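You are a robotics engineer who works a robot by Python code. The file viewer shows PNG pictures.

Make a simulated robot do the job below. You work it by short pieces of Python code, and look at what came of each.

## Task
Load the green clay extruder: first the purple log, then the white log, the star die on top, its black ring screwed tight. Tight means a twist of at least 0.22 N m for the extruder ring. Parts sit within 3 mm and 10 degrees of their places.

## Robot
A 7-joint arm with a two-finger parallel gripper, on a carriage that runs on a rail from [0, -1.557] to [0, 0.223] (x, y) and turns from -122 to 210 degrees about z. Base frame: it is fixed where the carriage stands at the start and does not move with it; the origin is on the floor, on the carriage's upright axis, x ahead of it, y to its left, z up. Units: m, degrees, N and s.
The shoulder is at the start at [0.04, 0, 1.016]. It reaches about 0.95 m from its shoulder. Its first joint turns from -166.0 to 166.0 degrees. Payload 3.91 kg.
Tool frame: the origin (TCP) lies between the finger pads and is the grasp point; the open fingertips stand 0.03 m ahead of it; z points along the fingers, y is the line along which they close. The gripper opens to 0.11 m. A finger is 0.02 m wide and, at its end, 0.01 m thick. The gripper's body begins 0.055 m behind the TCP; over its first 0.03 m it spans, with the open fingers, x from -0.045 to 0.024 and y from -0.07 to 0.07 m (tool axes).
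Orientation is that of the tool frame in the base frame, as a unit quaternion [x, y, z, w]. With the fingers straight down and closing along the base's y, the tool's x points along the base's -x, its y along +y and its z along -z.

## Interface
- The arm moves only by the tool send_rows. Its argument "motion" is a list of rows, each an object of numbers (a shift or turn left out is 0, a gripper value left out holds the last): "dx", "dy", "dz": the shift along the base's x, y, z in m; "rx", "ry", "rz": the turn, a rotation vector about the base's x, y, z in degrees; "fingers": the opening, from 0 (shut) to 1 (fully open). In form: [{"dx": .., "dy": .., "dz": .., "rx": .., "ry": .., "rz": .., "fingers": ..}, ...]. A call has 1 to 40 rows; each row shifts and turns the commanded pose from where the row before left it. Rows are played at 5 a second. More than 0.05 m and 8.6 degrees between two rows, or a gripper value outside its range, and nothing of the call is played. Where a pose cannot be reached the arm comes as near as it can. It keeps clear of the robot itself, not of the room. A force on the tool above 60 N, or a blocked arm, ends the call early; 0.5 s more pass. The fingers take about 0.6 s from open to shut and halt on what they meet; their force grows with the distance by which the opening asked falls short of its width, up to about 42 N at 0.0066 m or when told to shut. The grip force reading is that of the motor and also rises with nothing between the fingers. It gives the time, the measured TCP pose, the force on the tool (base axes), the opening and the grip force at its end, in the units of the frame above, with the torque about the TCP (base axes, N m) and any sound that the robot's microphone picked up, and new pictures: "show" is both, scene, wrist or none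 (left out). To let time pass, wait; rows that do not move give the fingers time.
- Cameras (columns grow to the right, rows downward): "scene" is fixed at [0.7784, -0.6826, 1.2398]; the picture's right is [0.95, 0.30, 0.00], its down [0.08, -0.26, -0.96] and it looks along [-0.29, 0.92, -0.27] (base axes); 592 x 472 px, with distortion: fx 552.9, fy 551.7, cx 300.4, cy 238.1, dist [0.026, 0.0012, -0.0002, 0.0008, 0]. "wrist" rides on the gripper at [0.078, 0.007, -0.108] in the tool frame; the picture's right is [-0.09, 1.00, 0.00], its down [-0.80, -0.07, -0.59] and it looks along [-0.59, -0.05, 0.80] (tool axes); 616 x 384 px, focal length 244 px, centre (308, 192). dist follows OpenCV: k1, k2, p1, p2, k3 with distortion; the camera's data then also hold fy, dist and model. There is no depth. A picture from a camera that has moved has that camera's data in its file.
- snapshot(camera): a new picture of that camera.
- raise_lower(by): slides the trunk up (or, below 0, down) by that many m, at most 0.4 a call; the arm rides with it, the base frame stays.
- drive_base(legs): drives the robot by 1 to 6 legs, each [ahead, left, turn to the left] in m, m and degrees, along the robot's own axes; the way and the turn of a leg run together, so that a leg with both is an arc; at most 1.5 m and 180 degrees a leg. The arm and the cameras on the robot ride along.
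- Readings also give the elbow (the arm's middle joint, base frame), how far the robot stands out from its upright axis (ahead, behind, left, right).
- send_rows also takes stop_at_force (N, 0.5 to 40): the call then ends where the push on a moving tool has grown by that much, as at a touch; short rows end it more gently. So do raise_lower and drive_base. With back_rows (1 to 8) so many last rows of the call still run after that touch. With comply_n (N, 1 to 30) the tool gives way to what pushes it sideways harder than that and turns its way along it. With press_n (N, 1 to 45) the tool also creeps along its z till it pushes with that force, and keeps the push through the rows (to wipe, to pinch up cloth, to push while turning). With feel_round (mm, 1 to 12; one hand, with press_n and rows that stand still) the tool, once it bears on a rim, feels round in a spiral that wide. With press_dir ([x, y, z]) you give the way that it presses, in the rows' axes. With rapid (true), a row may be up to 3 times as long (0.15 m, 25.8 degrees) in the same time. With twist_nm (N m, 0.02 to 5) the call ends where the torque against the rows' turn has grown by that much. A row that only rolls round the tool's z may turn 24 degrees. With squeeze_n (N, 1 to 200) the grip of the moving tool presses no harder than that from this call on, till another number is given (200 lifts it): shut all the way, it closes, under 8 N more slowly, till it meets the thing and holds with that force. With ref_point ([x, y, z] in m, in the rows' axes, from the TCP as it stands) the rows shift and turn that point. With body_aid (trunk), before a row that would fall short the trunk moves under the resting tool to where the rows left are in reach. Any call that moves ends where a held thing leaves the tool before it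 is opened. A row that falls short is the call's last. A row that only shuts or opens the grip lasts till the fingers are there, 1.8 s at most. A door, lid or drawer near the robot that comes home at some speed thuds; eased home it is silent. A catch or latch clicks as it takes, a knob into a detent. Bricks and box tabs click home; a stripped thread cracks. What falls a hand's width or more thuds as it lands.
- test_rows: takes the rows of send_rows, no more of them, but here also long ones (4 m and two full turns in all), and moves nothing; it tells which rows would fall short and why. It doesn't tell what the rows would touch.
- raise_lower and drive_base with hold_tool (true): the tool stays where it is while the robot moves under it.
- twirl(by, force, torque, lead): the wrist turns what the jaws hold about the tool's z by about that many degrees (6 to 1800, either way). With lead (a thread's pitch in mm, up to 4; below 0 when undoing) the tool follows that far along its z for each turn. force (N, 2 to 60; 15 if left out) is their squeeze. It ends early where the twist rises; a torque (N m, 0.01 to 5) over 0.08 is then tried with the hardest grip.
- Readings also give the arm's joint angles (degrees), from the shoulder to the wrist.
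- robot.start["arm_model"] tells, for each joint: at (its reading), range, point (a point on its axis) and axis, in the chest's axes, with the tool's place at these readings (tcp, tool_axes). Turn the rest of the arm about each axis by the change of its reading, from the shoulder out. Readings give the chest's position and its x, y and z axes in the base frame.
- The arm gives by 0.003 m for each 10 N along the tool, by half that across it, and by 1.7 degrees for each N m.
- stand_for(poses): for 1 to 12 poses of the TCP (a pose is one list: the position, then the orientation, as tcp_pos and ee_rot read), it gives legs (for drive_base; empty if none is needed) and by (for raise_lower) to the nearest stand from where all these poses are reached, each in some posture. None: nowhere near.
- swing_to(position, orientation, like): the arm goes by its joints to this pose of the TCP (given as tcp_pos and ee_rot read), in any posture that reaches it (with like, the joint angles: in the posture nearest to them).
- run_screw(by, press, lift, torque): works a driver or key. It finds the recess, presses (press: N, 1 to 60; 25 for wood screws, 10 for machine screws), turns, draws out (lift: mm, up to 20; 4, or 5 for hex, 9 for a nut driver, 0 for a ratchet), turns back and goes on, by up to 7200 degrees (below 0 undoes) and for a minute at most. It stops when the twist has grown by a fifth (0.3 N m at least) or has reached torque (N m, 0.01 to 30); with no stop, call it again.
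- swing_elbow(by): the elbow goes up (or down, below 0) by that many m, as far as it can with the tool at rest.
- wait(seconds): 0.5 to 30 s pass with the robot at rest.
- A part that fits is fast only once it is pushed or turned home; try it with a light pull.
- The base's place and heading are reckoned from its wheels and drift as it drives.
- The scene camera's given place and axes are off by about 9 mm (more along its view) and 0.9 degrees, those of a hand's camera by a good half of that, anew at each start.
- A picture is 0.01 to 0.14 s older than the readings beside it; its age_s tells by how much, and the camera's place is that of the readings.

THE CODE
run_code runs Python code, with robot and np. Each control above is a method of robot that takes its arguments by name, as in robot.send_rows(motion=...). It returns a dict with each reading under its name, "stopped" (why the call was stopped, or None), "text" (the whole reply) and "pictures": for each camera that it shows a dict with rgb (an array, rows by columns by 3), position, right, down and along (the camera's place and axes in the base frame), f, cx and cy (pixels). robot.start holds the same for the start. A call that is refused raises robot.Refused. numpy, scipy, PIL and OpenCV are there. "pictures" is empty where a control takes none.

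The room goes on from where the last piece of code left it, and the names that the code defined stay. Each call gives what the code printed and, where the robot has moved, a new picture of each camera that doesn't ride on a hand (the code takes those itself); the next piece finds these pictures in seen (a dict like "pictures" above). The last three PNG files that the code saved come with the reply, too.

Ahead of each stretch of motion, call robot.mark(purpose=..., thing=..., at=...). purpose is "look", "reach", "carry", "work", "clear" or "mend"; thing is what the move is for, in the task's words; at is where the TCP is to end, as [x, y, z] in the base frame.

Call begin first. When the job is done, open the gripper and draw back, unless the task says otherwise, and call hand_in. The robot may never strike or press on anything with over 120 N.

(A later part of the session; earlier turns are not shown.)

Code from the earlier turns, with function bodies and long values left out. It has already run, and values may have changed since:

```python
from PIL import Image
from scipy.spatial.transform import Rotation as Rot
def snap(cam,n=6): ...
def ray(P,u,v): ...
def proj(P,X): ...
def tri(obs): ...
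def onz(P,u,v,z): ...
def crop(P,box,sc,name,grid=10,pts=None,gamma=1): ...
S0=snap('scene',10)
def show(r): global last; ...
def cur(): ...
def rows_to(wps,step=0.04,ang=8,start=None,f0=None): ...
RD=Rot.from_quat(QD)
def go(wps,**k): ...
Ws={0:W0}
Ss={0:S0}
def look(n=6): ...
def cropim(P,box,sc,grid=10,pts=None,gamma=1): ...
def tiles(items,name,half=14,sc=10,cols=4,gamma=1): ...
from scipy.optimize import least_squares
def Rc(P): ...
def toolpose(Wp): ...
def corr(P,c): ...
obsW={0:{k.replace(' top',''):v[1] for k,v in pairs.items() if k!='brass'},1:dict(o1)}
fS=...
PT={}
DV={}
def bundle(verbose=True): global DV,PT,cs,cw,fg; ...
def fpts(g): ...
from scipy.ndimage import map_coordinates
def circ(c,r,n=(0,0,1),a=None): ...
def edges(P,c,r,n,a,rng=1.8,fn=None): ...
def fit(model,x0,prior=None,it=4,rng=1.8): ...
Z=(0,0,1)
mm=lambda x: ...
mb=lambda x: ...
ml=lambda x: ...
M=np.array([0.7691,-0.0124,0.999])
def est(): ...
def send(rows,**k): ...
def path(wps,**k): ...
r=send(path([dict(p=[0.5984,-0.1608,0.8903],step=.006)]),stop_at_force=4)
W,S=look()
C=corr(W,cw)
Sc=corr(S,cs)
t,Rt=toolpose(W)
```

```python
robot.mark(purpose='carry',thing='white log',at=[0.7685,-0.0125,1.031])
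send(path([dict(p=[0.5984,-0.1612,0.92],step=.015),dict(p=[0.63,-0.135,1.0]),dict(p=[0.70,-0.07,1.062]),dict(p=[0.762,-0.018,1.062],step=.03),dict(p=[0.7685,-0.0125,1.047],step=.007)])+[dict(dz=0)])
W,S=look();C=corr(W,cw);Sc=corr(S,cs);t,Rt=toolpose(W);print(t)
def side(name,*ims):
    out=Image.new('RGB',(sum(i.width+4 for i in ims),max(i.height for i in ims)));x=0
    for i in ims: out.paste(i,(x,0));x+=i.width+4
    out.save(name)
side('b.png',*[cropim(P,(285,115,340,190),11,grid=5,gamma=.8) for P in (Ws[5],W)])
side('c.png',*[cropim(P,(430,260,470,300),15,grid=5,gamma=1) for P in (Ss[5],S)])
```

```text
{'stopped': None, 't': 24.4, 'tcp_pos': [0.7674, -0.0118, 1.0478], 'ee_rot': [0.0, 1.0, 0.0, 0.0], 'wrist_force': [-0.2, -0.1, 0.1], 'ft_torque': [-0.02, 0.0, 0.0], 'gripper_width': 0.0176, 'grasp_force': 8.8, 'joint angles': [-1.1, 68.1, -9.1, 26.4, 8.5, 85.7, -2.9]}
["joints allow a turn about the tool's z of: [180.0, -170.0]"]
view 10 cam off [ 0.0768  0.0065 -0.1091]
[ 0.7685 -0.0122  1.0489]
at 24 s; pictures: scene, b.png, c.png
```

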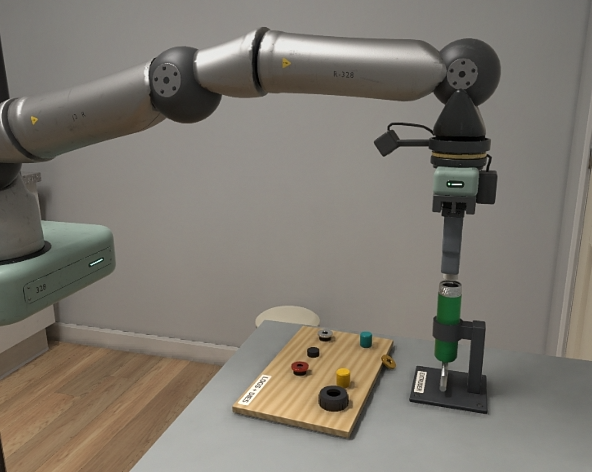

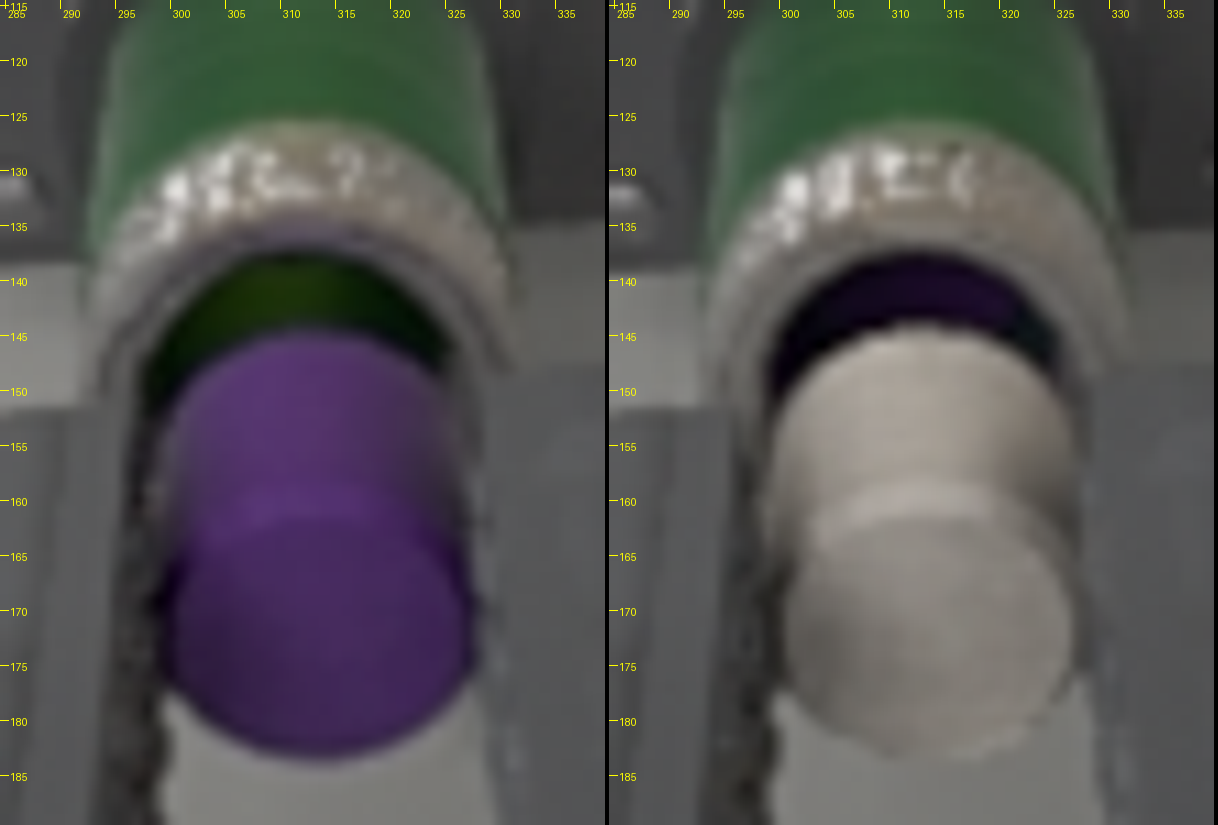

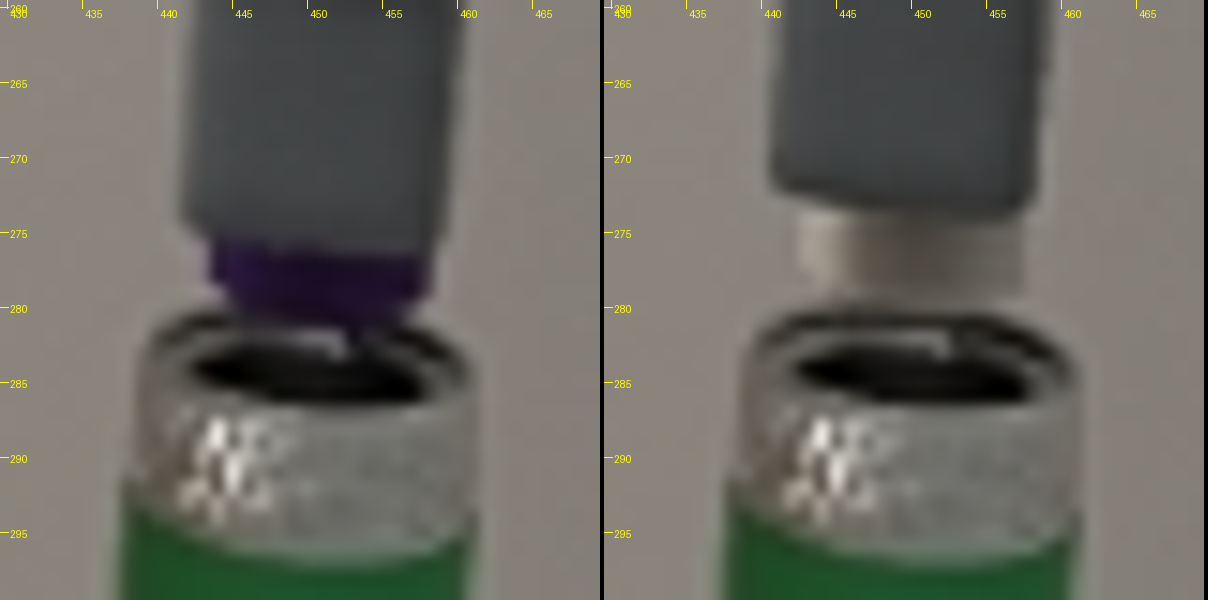

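```python
robot.mark(purpose='carry',thing='white log',at=[0.769,-0.0125,1.031])
r=send(path([dict(p=[0.769,-0.0125,1.043]),dict(p=[0.769,-0.0125,1.031],step=.003)]),stop_at_force=4)
W,S=look()
side('b.png',*[cropim(P,(285,115,340,190),11,grid=5,gamma=.8) for P in (Ws[6],W)])
side('c.png',*[cropim(P,(430,260,470,300),15,grid=5,gamma=1) for P in (Ss[6],S)])
```

```text
{'stopped': None, 't': 25.9, 'tcp_pos': [0.7681, -0.0114, 1.0332], 'ee_rot': [0.0, 1.0, 0.0, 0.001], 'wrist_force': [0.7, -0.2, 0.4], 'ft_torque': [0.01, 0.01, 0.0], 'gripper_width': 0.0176, 'grasp_force': 8.8, 'joint angles': [-1.3, 68.0, -9.0, 29.1, 8.5, 83.2, -3.1]}
["joints allow a turn about the tool's z of: [180.0, -170.0]"]
view 11 cam off [ 0.0778  0.006  -0.1076]
at 26 s; pictures: scene, b.png, c.png
```

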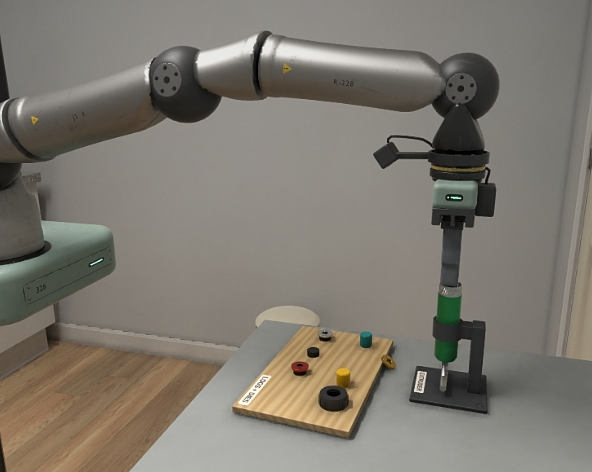

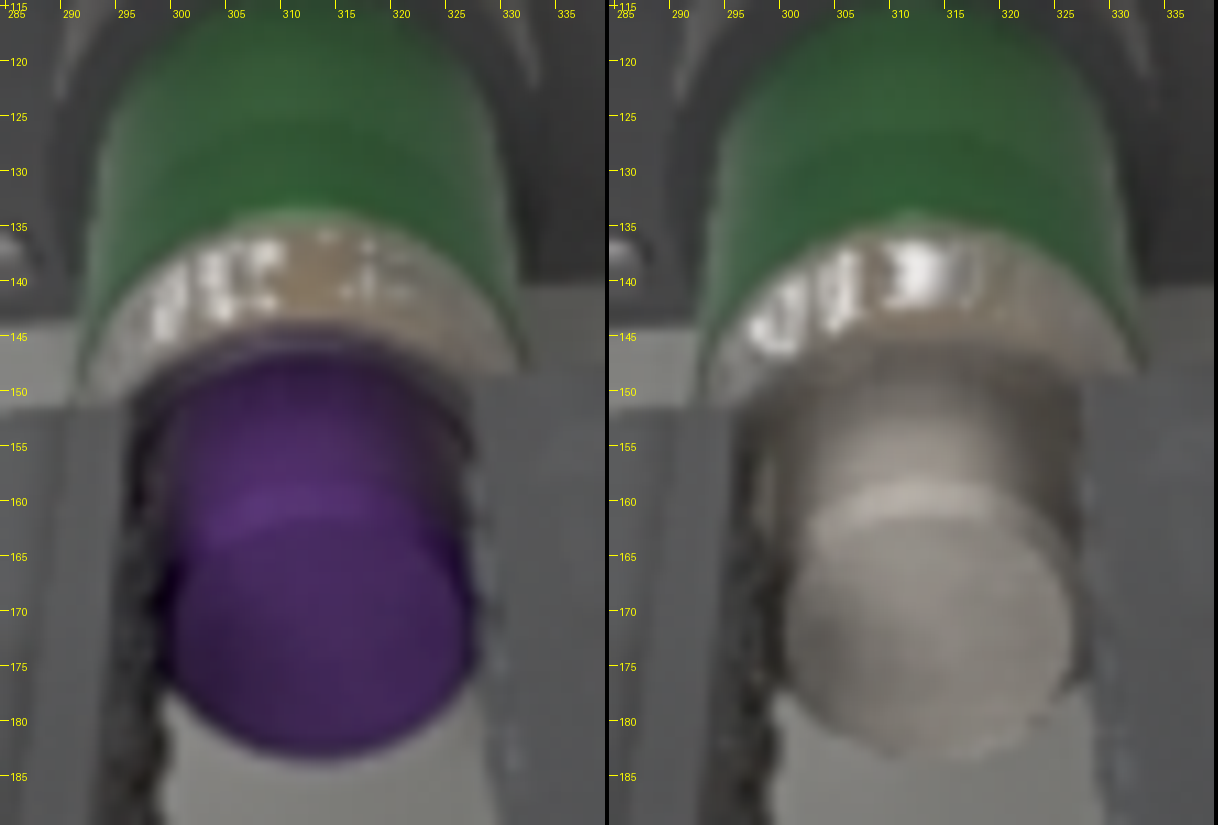

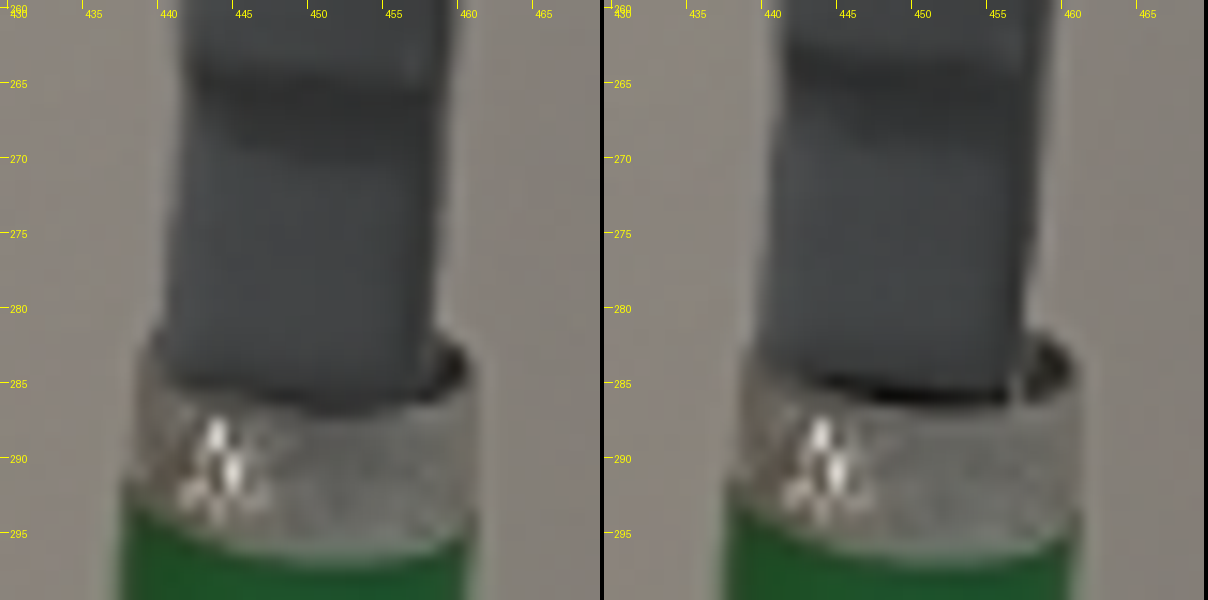

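```python
robot.mark(purpose='clear',thing='white log',at=[0.762,-0.008,1.06])
send([dict(fingers=0.36)]+path([dict(p=[0.762,-0.008,1.06],step=.015)]))
W,S=look();C=corr(W,cw);Sc=corr(S,cs);t,Rt=toolpose(W);print(t)
crop(W,(270,105,350,185),10,'a.png',grid=5,gamma=.9)
B=PT['brass']
tiles([(Ws[i],*proj(corr(Ws[i],cw),B)) for i in (0,1,4,7,12,8)]+[(S0,*proj(Sc,B))],'b.png',half=18,sc=8,gamma=.8)
crop(W,(200,0,450,200),4,'c.png',grid=20,pts=[proj(C,X) for X in PT.values()])
```

```text
{'stopped': None, 't': 27.3, 'tcp_pos': [0.7602, -0.008, 1.0626], 'ee_rot': [0.0, 1.0, 0.0, 0.001], 'wrist_force': [0.0, -0.6, -1.2], 'ft_torque': [0.01, 0.03, 0.01], 'gripper_width': 0.0396, 'grasp_force': 0.1, 'joint angles': [-1.8, 64.6, -9.1, 31.4, 8.2, 84.3, -2.9]}
["joints allow a turn about the tool's z of: [180.0, -180.0]"]
view 12 cam off [ 0.0767  0.0068 -0.1074]
[ 0.7612 -0.0082  1.0617]
at 27 s; pictures: scene, a.png, b.png, c.png
```

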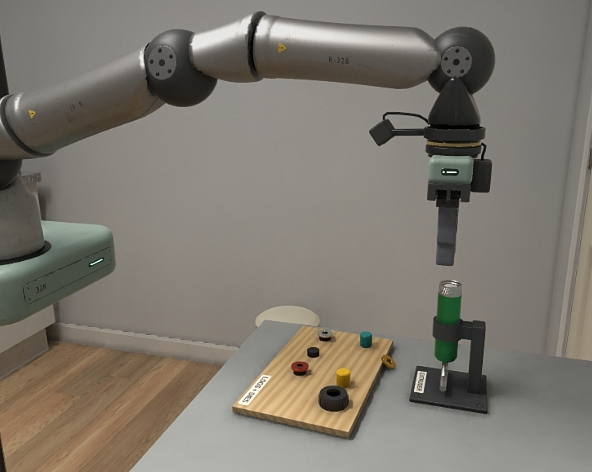

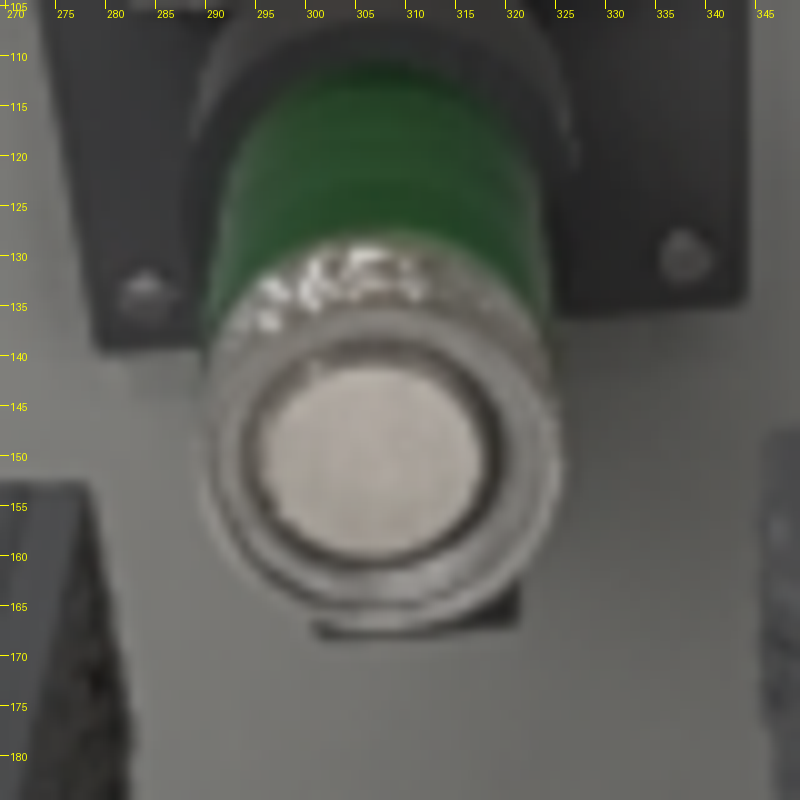

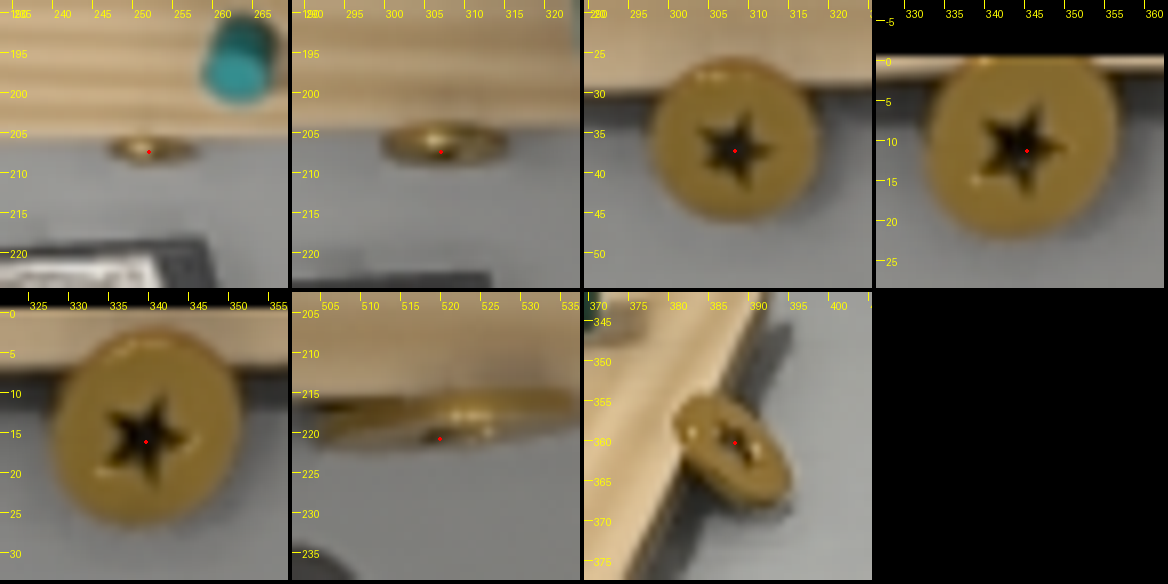

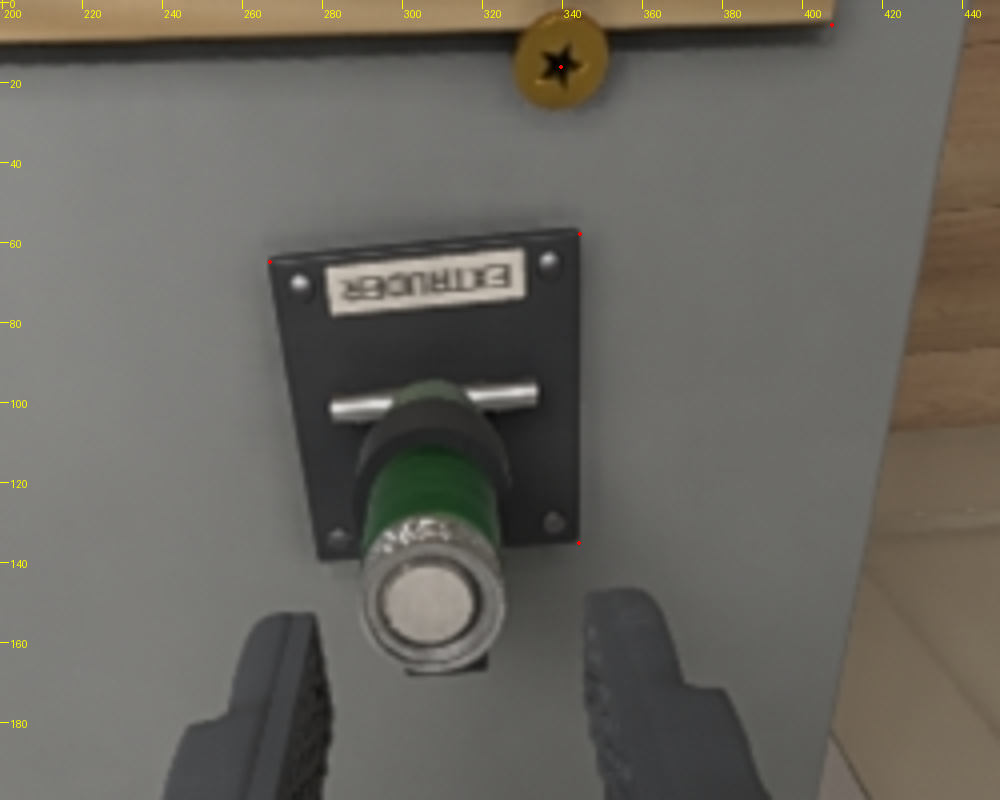

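```python
obsW[12]={'b_far_r':(407.6,4.8),'base_fl':(344,57.5),'base_nl':(266.2,64.5),'base_fr':(344.2,134.7),'brass':(339.3,15.6)}
obsW[4]['brass']=(308.1,37.1)
bundle()
Sc=corr(S0,cs)
CC={i:corr(Ws[i],cw+DV[i]) for i in DV}
def sil(P,c,r,n,th,a,fn=None):
    # silhouette arcs of a disc: c = middle of the disc
    n=np.array(n,float);n/=np.linalg.norm(n);a=np.array(a);v=P['position']-c
    rad=circ([0,0,0],1,n,a);near=(rad@v)>0;s=np.sign(n@v)
    out=[]
    if (~near).any(): out.append((P,c+s*n*th/2,r,n,a[~near],fn))
    if near.any(): out.append((P,c-s*n*th/2,r,n,a[near],fn))
    return out
def nrm(tl,az): return np.array([np.sin(tl)*np.cos(az),np.sin(tl)*np.sin(az),np.cos(tl)])
def support_fit(cams,x0,geom,prior=None,it=4,rng=1.6):
    # fit convex silhouette; cams: (P,angles in image,fn)
    x=np.array(x0,float)
    def sp(P,x,ang):
        p=proj(P,geom(x));D=np.c_[np.cos(np.radians(ang)),np.sin(np.radians(ang))];h=p@D.T;return p[h.argmax(0)],D,h.max(0)
    for k in range(it):
        E=[]
        for P,ang in cams:
            q,D,h=sp(P,x,ang);rg=rng if k<2 else 1.0;s=np.arange(-rg-.6,rg+.61,.1);im=P['rgb'].astype(float);o=[]
            for a,m,hh in zip(q,D,h):
                xy=a+s[:,None]*m;v=np.stack([map_coordinates(im[...,c],[xy[:,1],xy[:,0]],order=1) for c in range(3)],1)
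                g=np.linalg.norm(v[12:]-v[:-12],axis=1);w=np.clip(g-.7*g.max(),0,None);o.append(hh+(w@s[6:-6])/(w.sum()+1e-9))
            E.append(np.array(o))
        f=lambda x:np.concatenate([(sp(P,x,ang)[2]-e)/.3 for (P,ang),e in zip(cams,E)]+([np.atleast_1d(prior(x))] if prior else []))
        s=least_squares(f,x,x_scale=1e-3,loss='soft_l1');x=s.x
    return x,np.sqrt(np.mean(s.fun**2))*.3
A3=np.arange(0,360,3);A=np.arange(0,360,10)
def disc(x): n=nrm(x[3],x[4]);return np.vstack([circ(x[:3]+s*n*x[6]/2,x[5],n,A3) for s in(-1,1)])
xd,e=support_fit([(CC[i],A) for i in (0,1,4,12)]+[(Sc,np.r_[-140:90:10])],np.r_[PT['brass']-[.001,0,.001],np.radians(38),np.radians(-4),.012,.003],disc)
print(xd,np.degrees(xd[3:5]),e)
tiles([(CC[i],*proj(CC[i],xd[:3]),proj(CC[i],disc(xd)[::4])) for i in (0,1,4,12,8)]+[(Sc,*proj(Sc,xd[:3]),proj(Sc,disc(xd)[::4]))],'a.png',half=18,sc=10,gamma=.8,cols=3)
C=CC[12]
xr,e,E=fit(lambda x:[(C,x[:3],x[3],Z,np.r_[-90:-25:8,60:91:8]),(CC[4],x[:3],x[3],Z,np.arange(-100,15,8)),(Sc,x[:3],x[3],Z,np.arange(0,181,10))],np.r_[M,.0138]);print('rim',xr,e)
side('b.png',cropim(C,(285,125,330,172),14,grid=5,pts=proj(C,np.vstack([circ(xr[:3],xr[3]),circ(xr[:3],.0125)]))),cropim(corr(Ss[12],cs),(433,272,467,302),18,grid=5,pts=proj(Sc,np.vstack([circ(xr[:3],xr[3])]))))
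```

```text
cost 27.83846520169388 n 106
cw [-0.0032 -0.0021  0.0028 -0.0049  0.0002 -0.0055] [0.0004 0.0006 0.0008 0.0026 0.0024 0.0015]
cs [-0.0011 -0.0025 -0.016  -0.0017  0.0101  0.0092] [0.0021 0.0023 0.0021 0.0025 0.0025 0.0024]
fg [-0.0005  0.0012 -0.0001]
dv 0 [-0.     -0.0006 -0.0002] [ 0.0006 -0.0004  0.0004] tool [0.4286 0.1761 1.1672] read [0.4286 0.1767 1.1658]
dv 1 [ 0.0005 -0.0002 -0.0009] [-0.0001 -0.001  -0.0002] tool [0.5344 0.0439 1.0316] read [0.5339 0.0446 1.0318]
dv 2 [-0.0006  0.0007  0.0005] [ 0.0002  0.0004 -0.0002] tool [0.5405 0.041  0.9344] read [0.5404 0.0404 0.9348]
dv 4 [ 0.0002  0.0001 -0.    ] [-0.0005  0.001  -0.0004] tool [0.7458 0.0253 1.0841] read [0.7455 0.0258 1.0854]
dv 8 [-0.0005 -0.0001  0.0009] [-0.0001 -0.0001  0.0004] tool [ 0.5964 -0.1595  0.9209] read [ 0.5969 -0.1603  0.9207]
dv 12 [ 0.0003  0.0002 -0.0002] [-0.0004  0.0002  0.0002] tool [ 0.7616 -0.008   1.0615] read [ 0.7602 -0.008   1.0626]
b_far_l [0.5388 0.1034 0.8597] [0.0006 0.0006 0.001 ]
b_far_r [0.6882 0.094  0.8595] [0.0007 0.0007 0.001 ]
b_near_l [ 0.523  -0.1453  0.8594] [0.0006 0.0007 0.001 ]
b_near_r [ 0.6717 -0.1551  0.8596] [0.0007 0.0007 0.001 ]
base_fl [0.7302 0.0321 0.8541] [0.0007 0.0006 0.0012]
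base_fr [0.8236 0.0325 0.8536] [0.0009 0.0008 0.0013]
base_nl [ 0.7299 -0.0566  0.8544] [0.0007 0.0006 0.0011]
brass [0.6913 0.0266 0.8587] [0.0007 0.0006 0.0012]
grey [0.5866 0.0654 0.8709] [0.0006 0.0005 0.001 ]
peg [0.5824 0.0107 0.8675] [0.0006 0.0006 0.0011]
purple [0.5412 0.0404 0.8796] [0.0005 0.0005 0.001 ]
red [ 0.5788 -0.0441  0.8708] [0.0006 0.0005 0.001 ]
teal [0.6506 0.0612 0.8794] [0.0007 0.0007 0.001 ]
white [ 0.5979 -0.1603  0.8683] [0.0006 0.0006 0.0011]
yellow [ 0.6423 -0.0581  0.8796] [0.0006 0.0006 0.001 ]
[ 0.6909  0.027   0.857   0.6139 -0.0914  0.0118  0.0029] [35.1741 -5.2356] 0.22290664794852683
rim [ 0.7697 -0.0119  0.9973  0.0138] 0.40778068622703567
at 27 s; pictures: a.png, b.png
```

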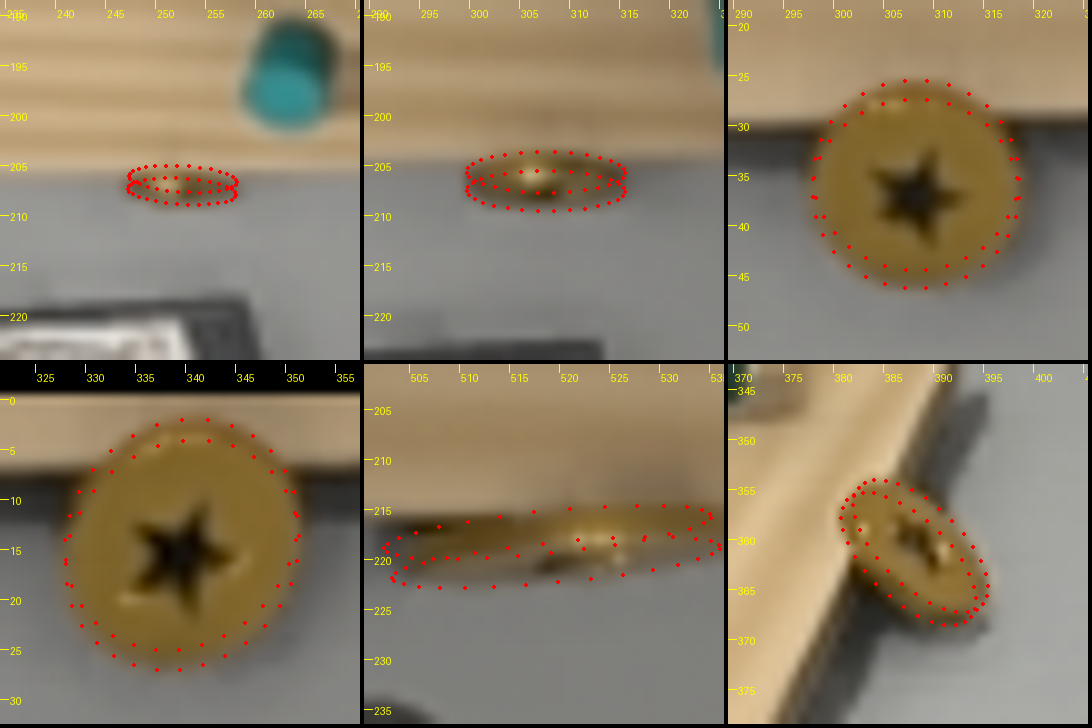

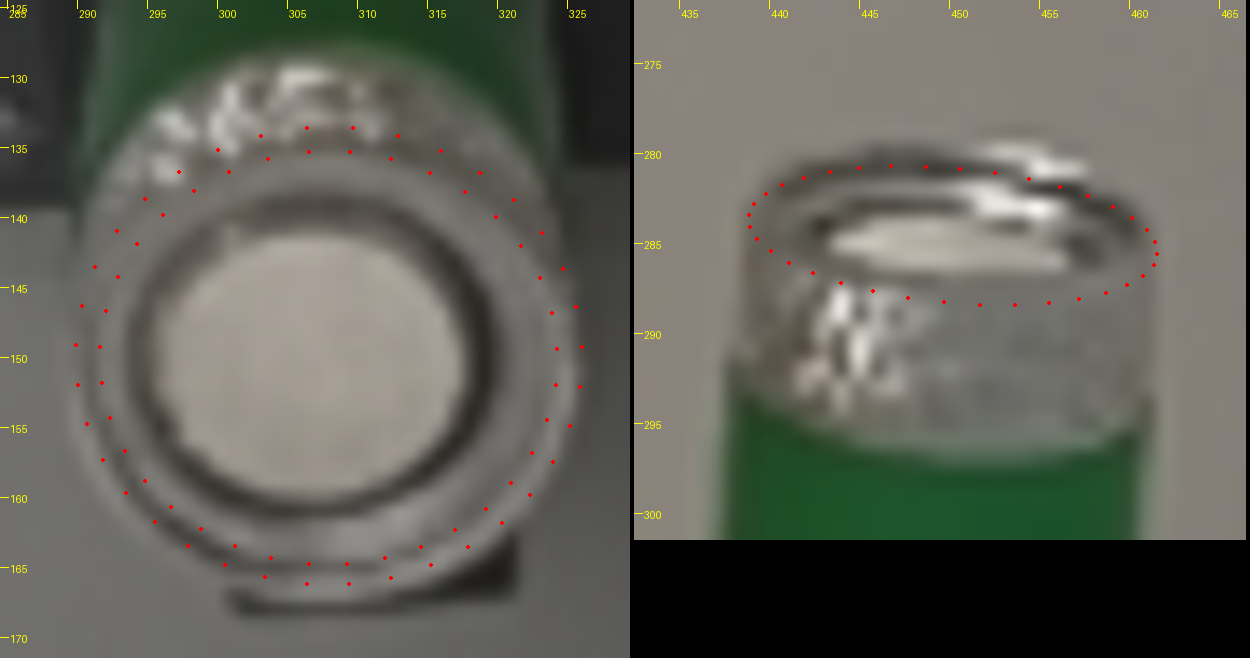

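```python
RG=Rot.from_euler('z',-4,degrees=True)*RD
G=xd[:3]-RG.apply([0.005,0,0.0275]);print(G)
robot.mark(purpose='reach',thing='star die',at=[float(a) for a in G])
send(path([dict(p=[0.705,0.022,1.052],R=RG,step=.03),dict(p=[0.693,G[1],1.01],step=.03),dict(p=[0.695,G[1],0.935],step=.03),dict(p=[G[0],G[1],0.903],step=.016)])+[dict(dz=0)])
W,S=look();C=corr(W,cw);Sc=corr(S,cs);t,Rt=toolpose(W);print(t)
crop(W,(265,115,365,200),11,'b.png',grid=5,gamma=.8,pts=proj(C,np.vstack([disc(xd)[::4],[t+Rt@p for p in fpts(.0396)]])))
crop(S,(360,315,425,385),12,'c.png',grid=5,gamma=.7,pts=[proj(Sc,t+Rt@p) for p in fpts(.0396)])
```

```text
[0.6959 0.0266 0.8845]
{'stopped': None, 't': 29.8, 'tcp_pos': [0.6957, 0.0263, 0.9049], 'ee_rot': [0.034, 0.999, 0.002, 0.0], 'wrist_force': [0.7, -1.3, 0.6], 'ft_torque': [0.01, 0.01, 0.01], 'gripper_width': 0.0396, 'grasp_force': 0.0, 'joint angles': [-7.6, 59.7, -9.9, 67.8, 10.8, 53.2, 0.1]}
["joints allow a turn about the tool's z of: [190.0, -200.0]"]
view 13 cam off [ 0.0783  0.0068 -0.1074]
[0.6953 0.0257 0.9043]
at 30 s; pictures: scene, b.png, c.png
```

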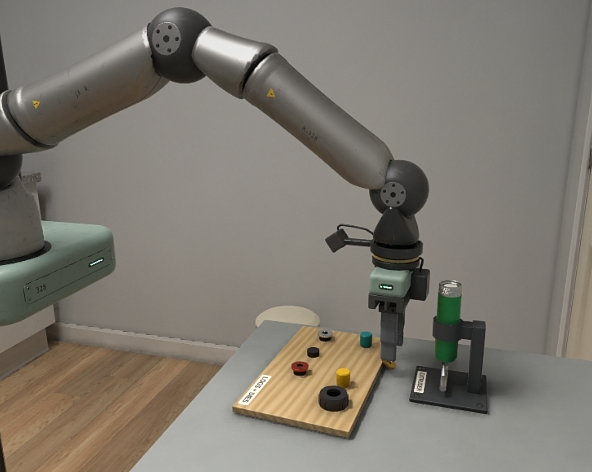

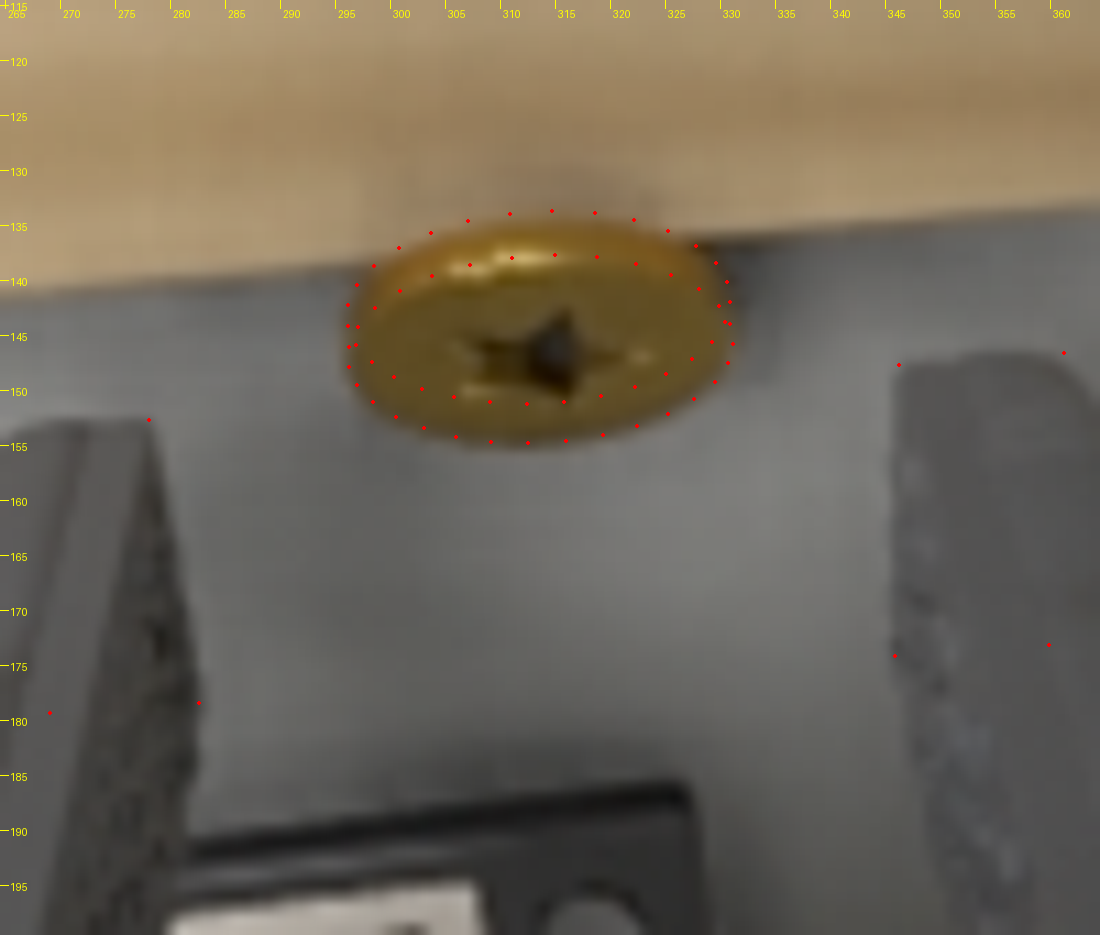

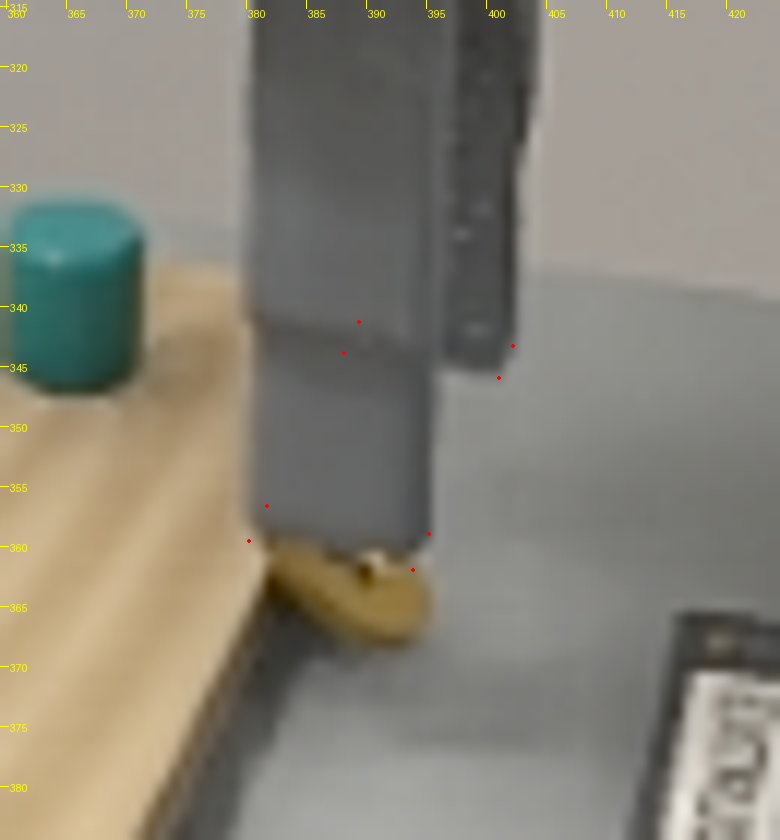

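```python
r=send(path([dict(p=[0.6967,0.0274,0.8825],step=.005)]),stop_at_force=4)
W,S=look();C=corr(W,cw);Sc=corr(S,cs);t,Rt=toolpose(W);print(t, 'die in tool',Rt.T@(xd[:3]-t))
crop(W,(265,115,365,200),11,'b.png',grid=5,gamma=.8,pts=proj(C,np.vstack([disc(xd)[::4],[t+Rt@p for p in fpts(.0396)]])))
crop(S,(360,320,425,390),12,'c.png',grid=5,gamma=.7,pts=[proj(Sc,t+Rt@p) for p in fpts(.0396)])
```

```text
{'stopped': None, 't': 31.3, 'tcp_pos': [0.6968, 0.0282, 0.8843], 'ee_rot': [0.034, 0.999, 0.002, 0.0], 'wrist_force': [0.7, 0.4, 0.1], 'ft_torque': [-0.02, 0.04, 0.02], 'gripper_width': 0.0396, 'grasp_force': 0.0, 'joint angles': [-7.6, 61.9, -9.6, 67.0, 10.9, 51.8, 0.2]}
["joints allow a turn about the tool's z of: [190.0, -200.0]"]
view 14 cam off [ 0.0771  0.0058 -0.1076]
[0.6977 0.0266 0.8839] die in tool [ 0.0068 -0.0001  0.0269]
at 31 s; pictures: scene, b.png, c.png
```

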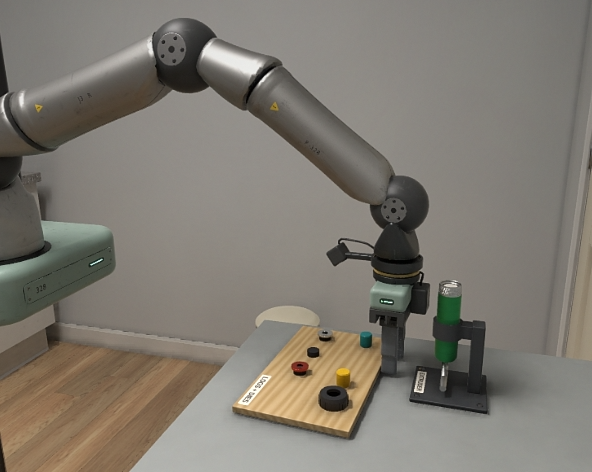

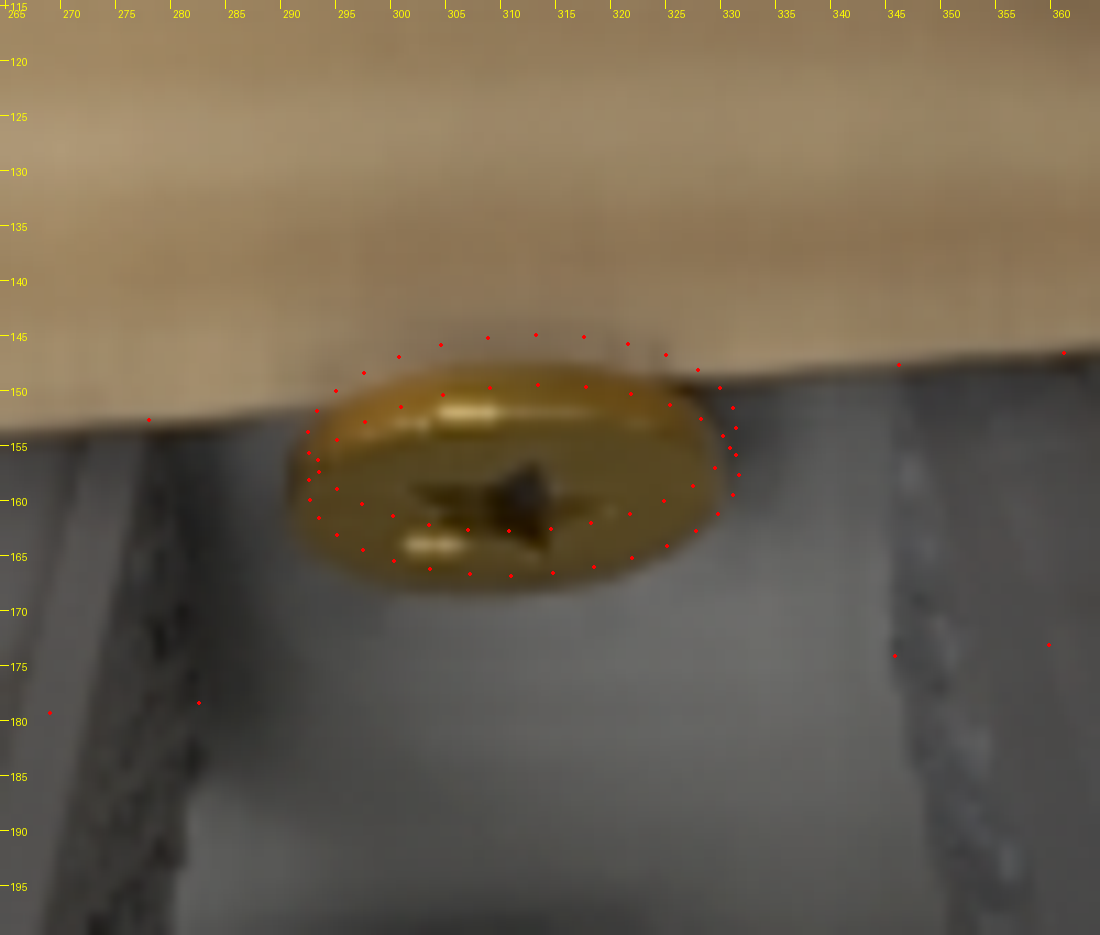

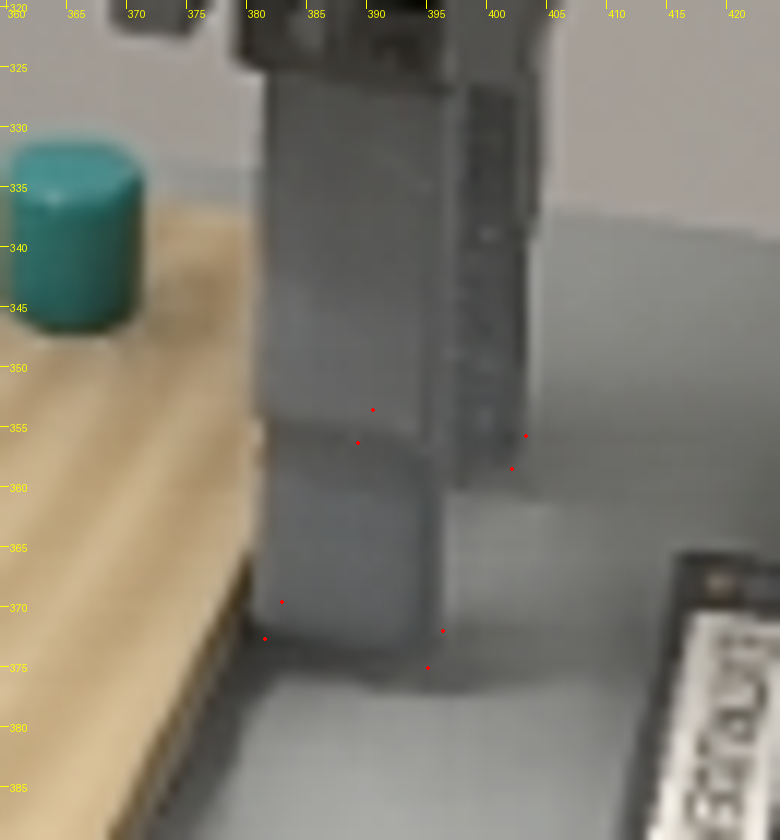

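```python
send([dict(dy=-0.0008),dict(fingers=0)],squeeze_n=10)
W,S=look();C=corr(W,cw);Sc=corr(S,cs);t,Rt=toolpose(W);print(t)
crop(W,(265,115,365,200),11,'b.png',grid=5,gamma=.7)
```

```text
{'stopped': None, 't': 32.8, 'tcp_pos': [0.696, 0.0265, 0.8846], 'ee_rot': [0.034, 0.999, 0.002, 0.0], 'wrist_force': [-0.1, -0.8, -0.6], 'ft_torque': [-0.01, 0.01, 0.01], 'gripper_width': 0.0232, 'grasp_force': 8.1, 'joint angles': [-7.5, 61.8, -9.6, 67.3, 10.9, 51.7, 0.1]}
["joints allow a turn about the tool's z of: [190.0, -200.0]"]
view 15 cam off [ 0.0772  0.0069 -0.1068]
[0.6968 0.026  0.8834]
at 33 s; pictures: scene, b.png
```

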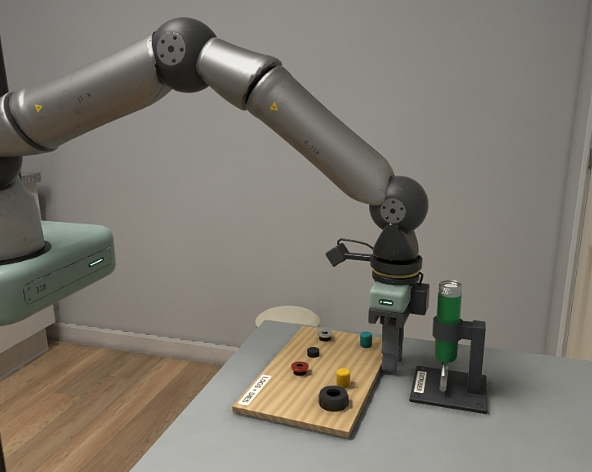

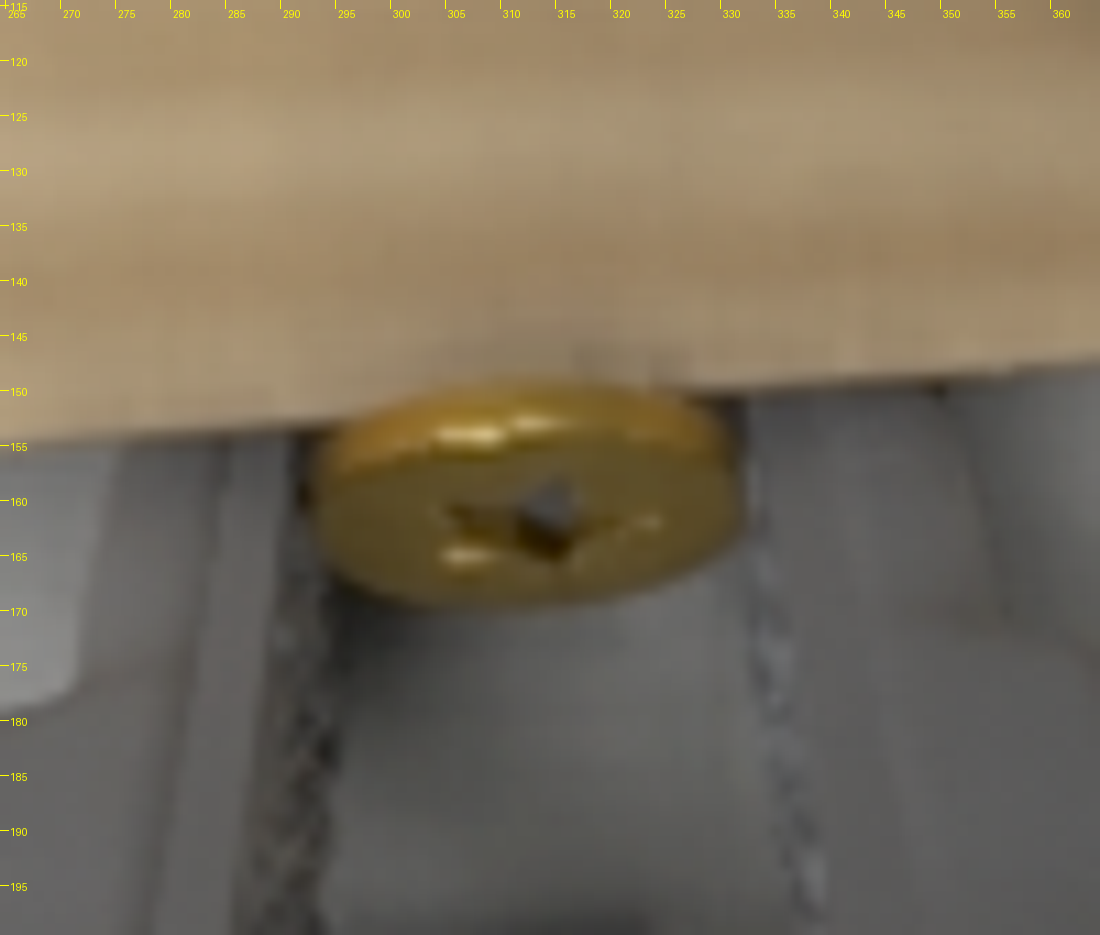

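```python
M=np.array([0.7695,-0.0121,0.9987])
dT=np.array([0.0046,0,0.0273])
RT=Rot.from_euler('y',-30,degrees=True)*RD
RH=Rot.from_euler('z',-2,degrees=True)*Rot.from_euler('y',-22,degrees=True)*RD
H=M+[0,0,0.013]-RT.apply(dT);print(H)
rows=path([dict(p=[0.696,0.0266,0.90],step=.009),dict(p=[0.692,0.025,0.94],step=.02),dict(p=[0.695,0.012,1.03],R=RH,step=.025),dict(p=[0.725,-0.003,1.055],R=RT,step=.022),dict(p=H+[-0.003,0,0.012],step=.015),dict(p=H,step=.007)])+[dict(dz=0)]
tr=robot.test_rows(motion=rows)['text'];print(tr,len(rows))
if tr.startswith('every'):
    robot.mark(purpose='carry',thing='star die',at=[float(a) for a in H-[0,0,.008]])
    send(rows)
    W,S=look(10);C=corr(W,cw);Sc=corr(S,cs);t,Rt=toolpose(W);print(t)
    crop(W,(270,115,355,190),12,'b.png',grid=5,gamma=.8)
    crop(S,(420,250,480,305),16,'c.png',grid=5,gamma=.8)
```

```text
[ 0.7598 -0.0121  1.0376]
every row is in reach 17
{'stopped': None, 't': 36.6, 'tcp_pos': [0.761, -0.0113, 1.0393], 'ee_rot': [-0.001, 0.966, 0.001, 0.26], 'wrist_force': [0.1, 0.6, 0.3], 'ft_torque': [0.0, -0.04, -0.01], 'gripper_width': 0.0232, 'grasp_force': 7.4, 'joint angles': [-3.2, 44.9, -6.8, 78.0, 10.7, 27.5, -8.5]}
["joints allow a turn about the tool's z of: [210.0, -210.0]"]
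view 16 cam off [ 0.0799  0.007  -0.1076]
[ 0.7594 -0.0121  1.0377]
at 37 s; pictures: scene, b.png, c.png
```

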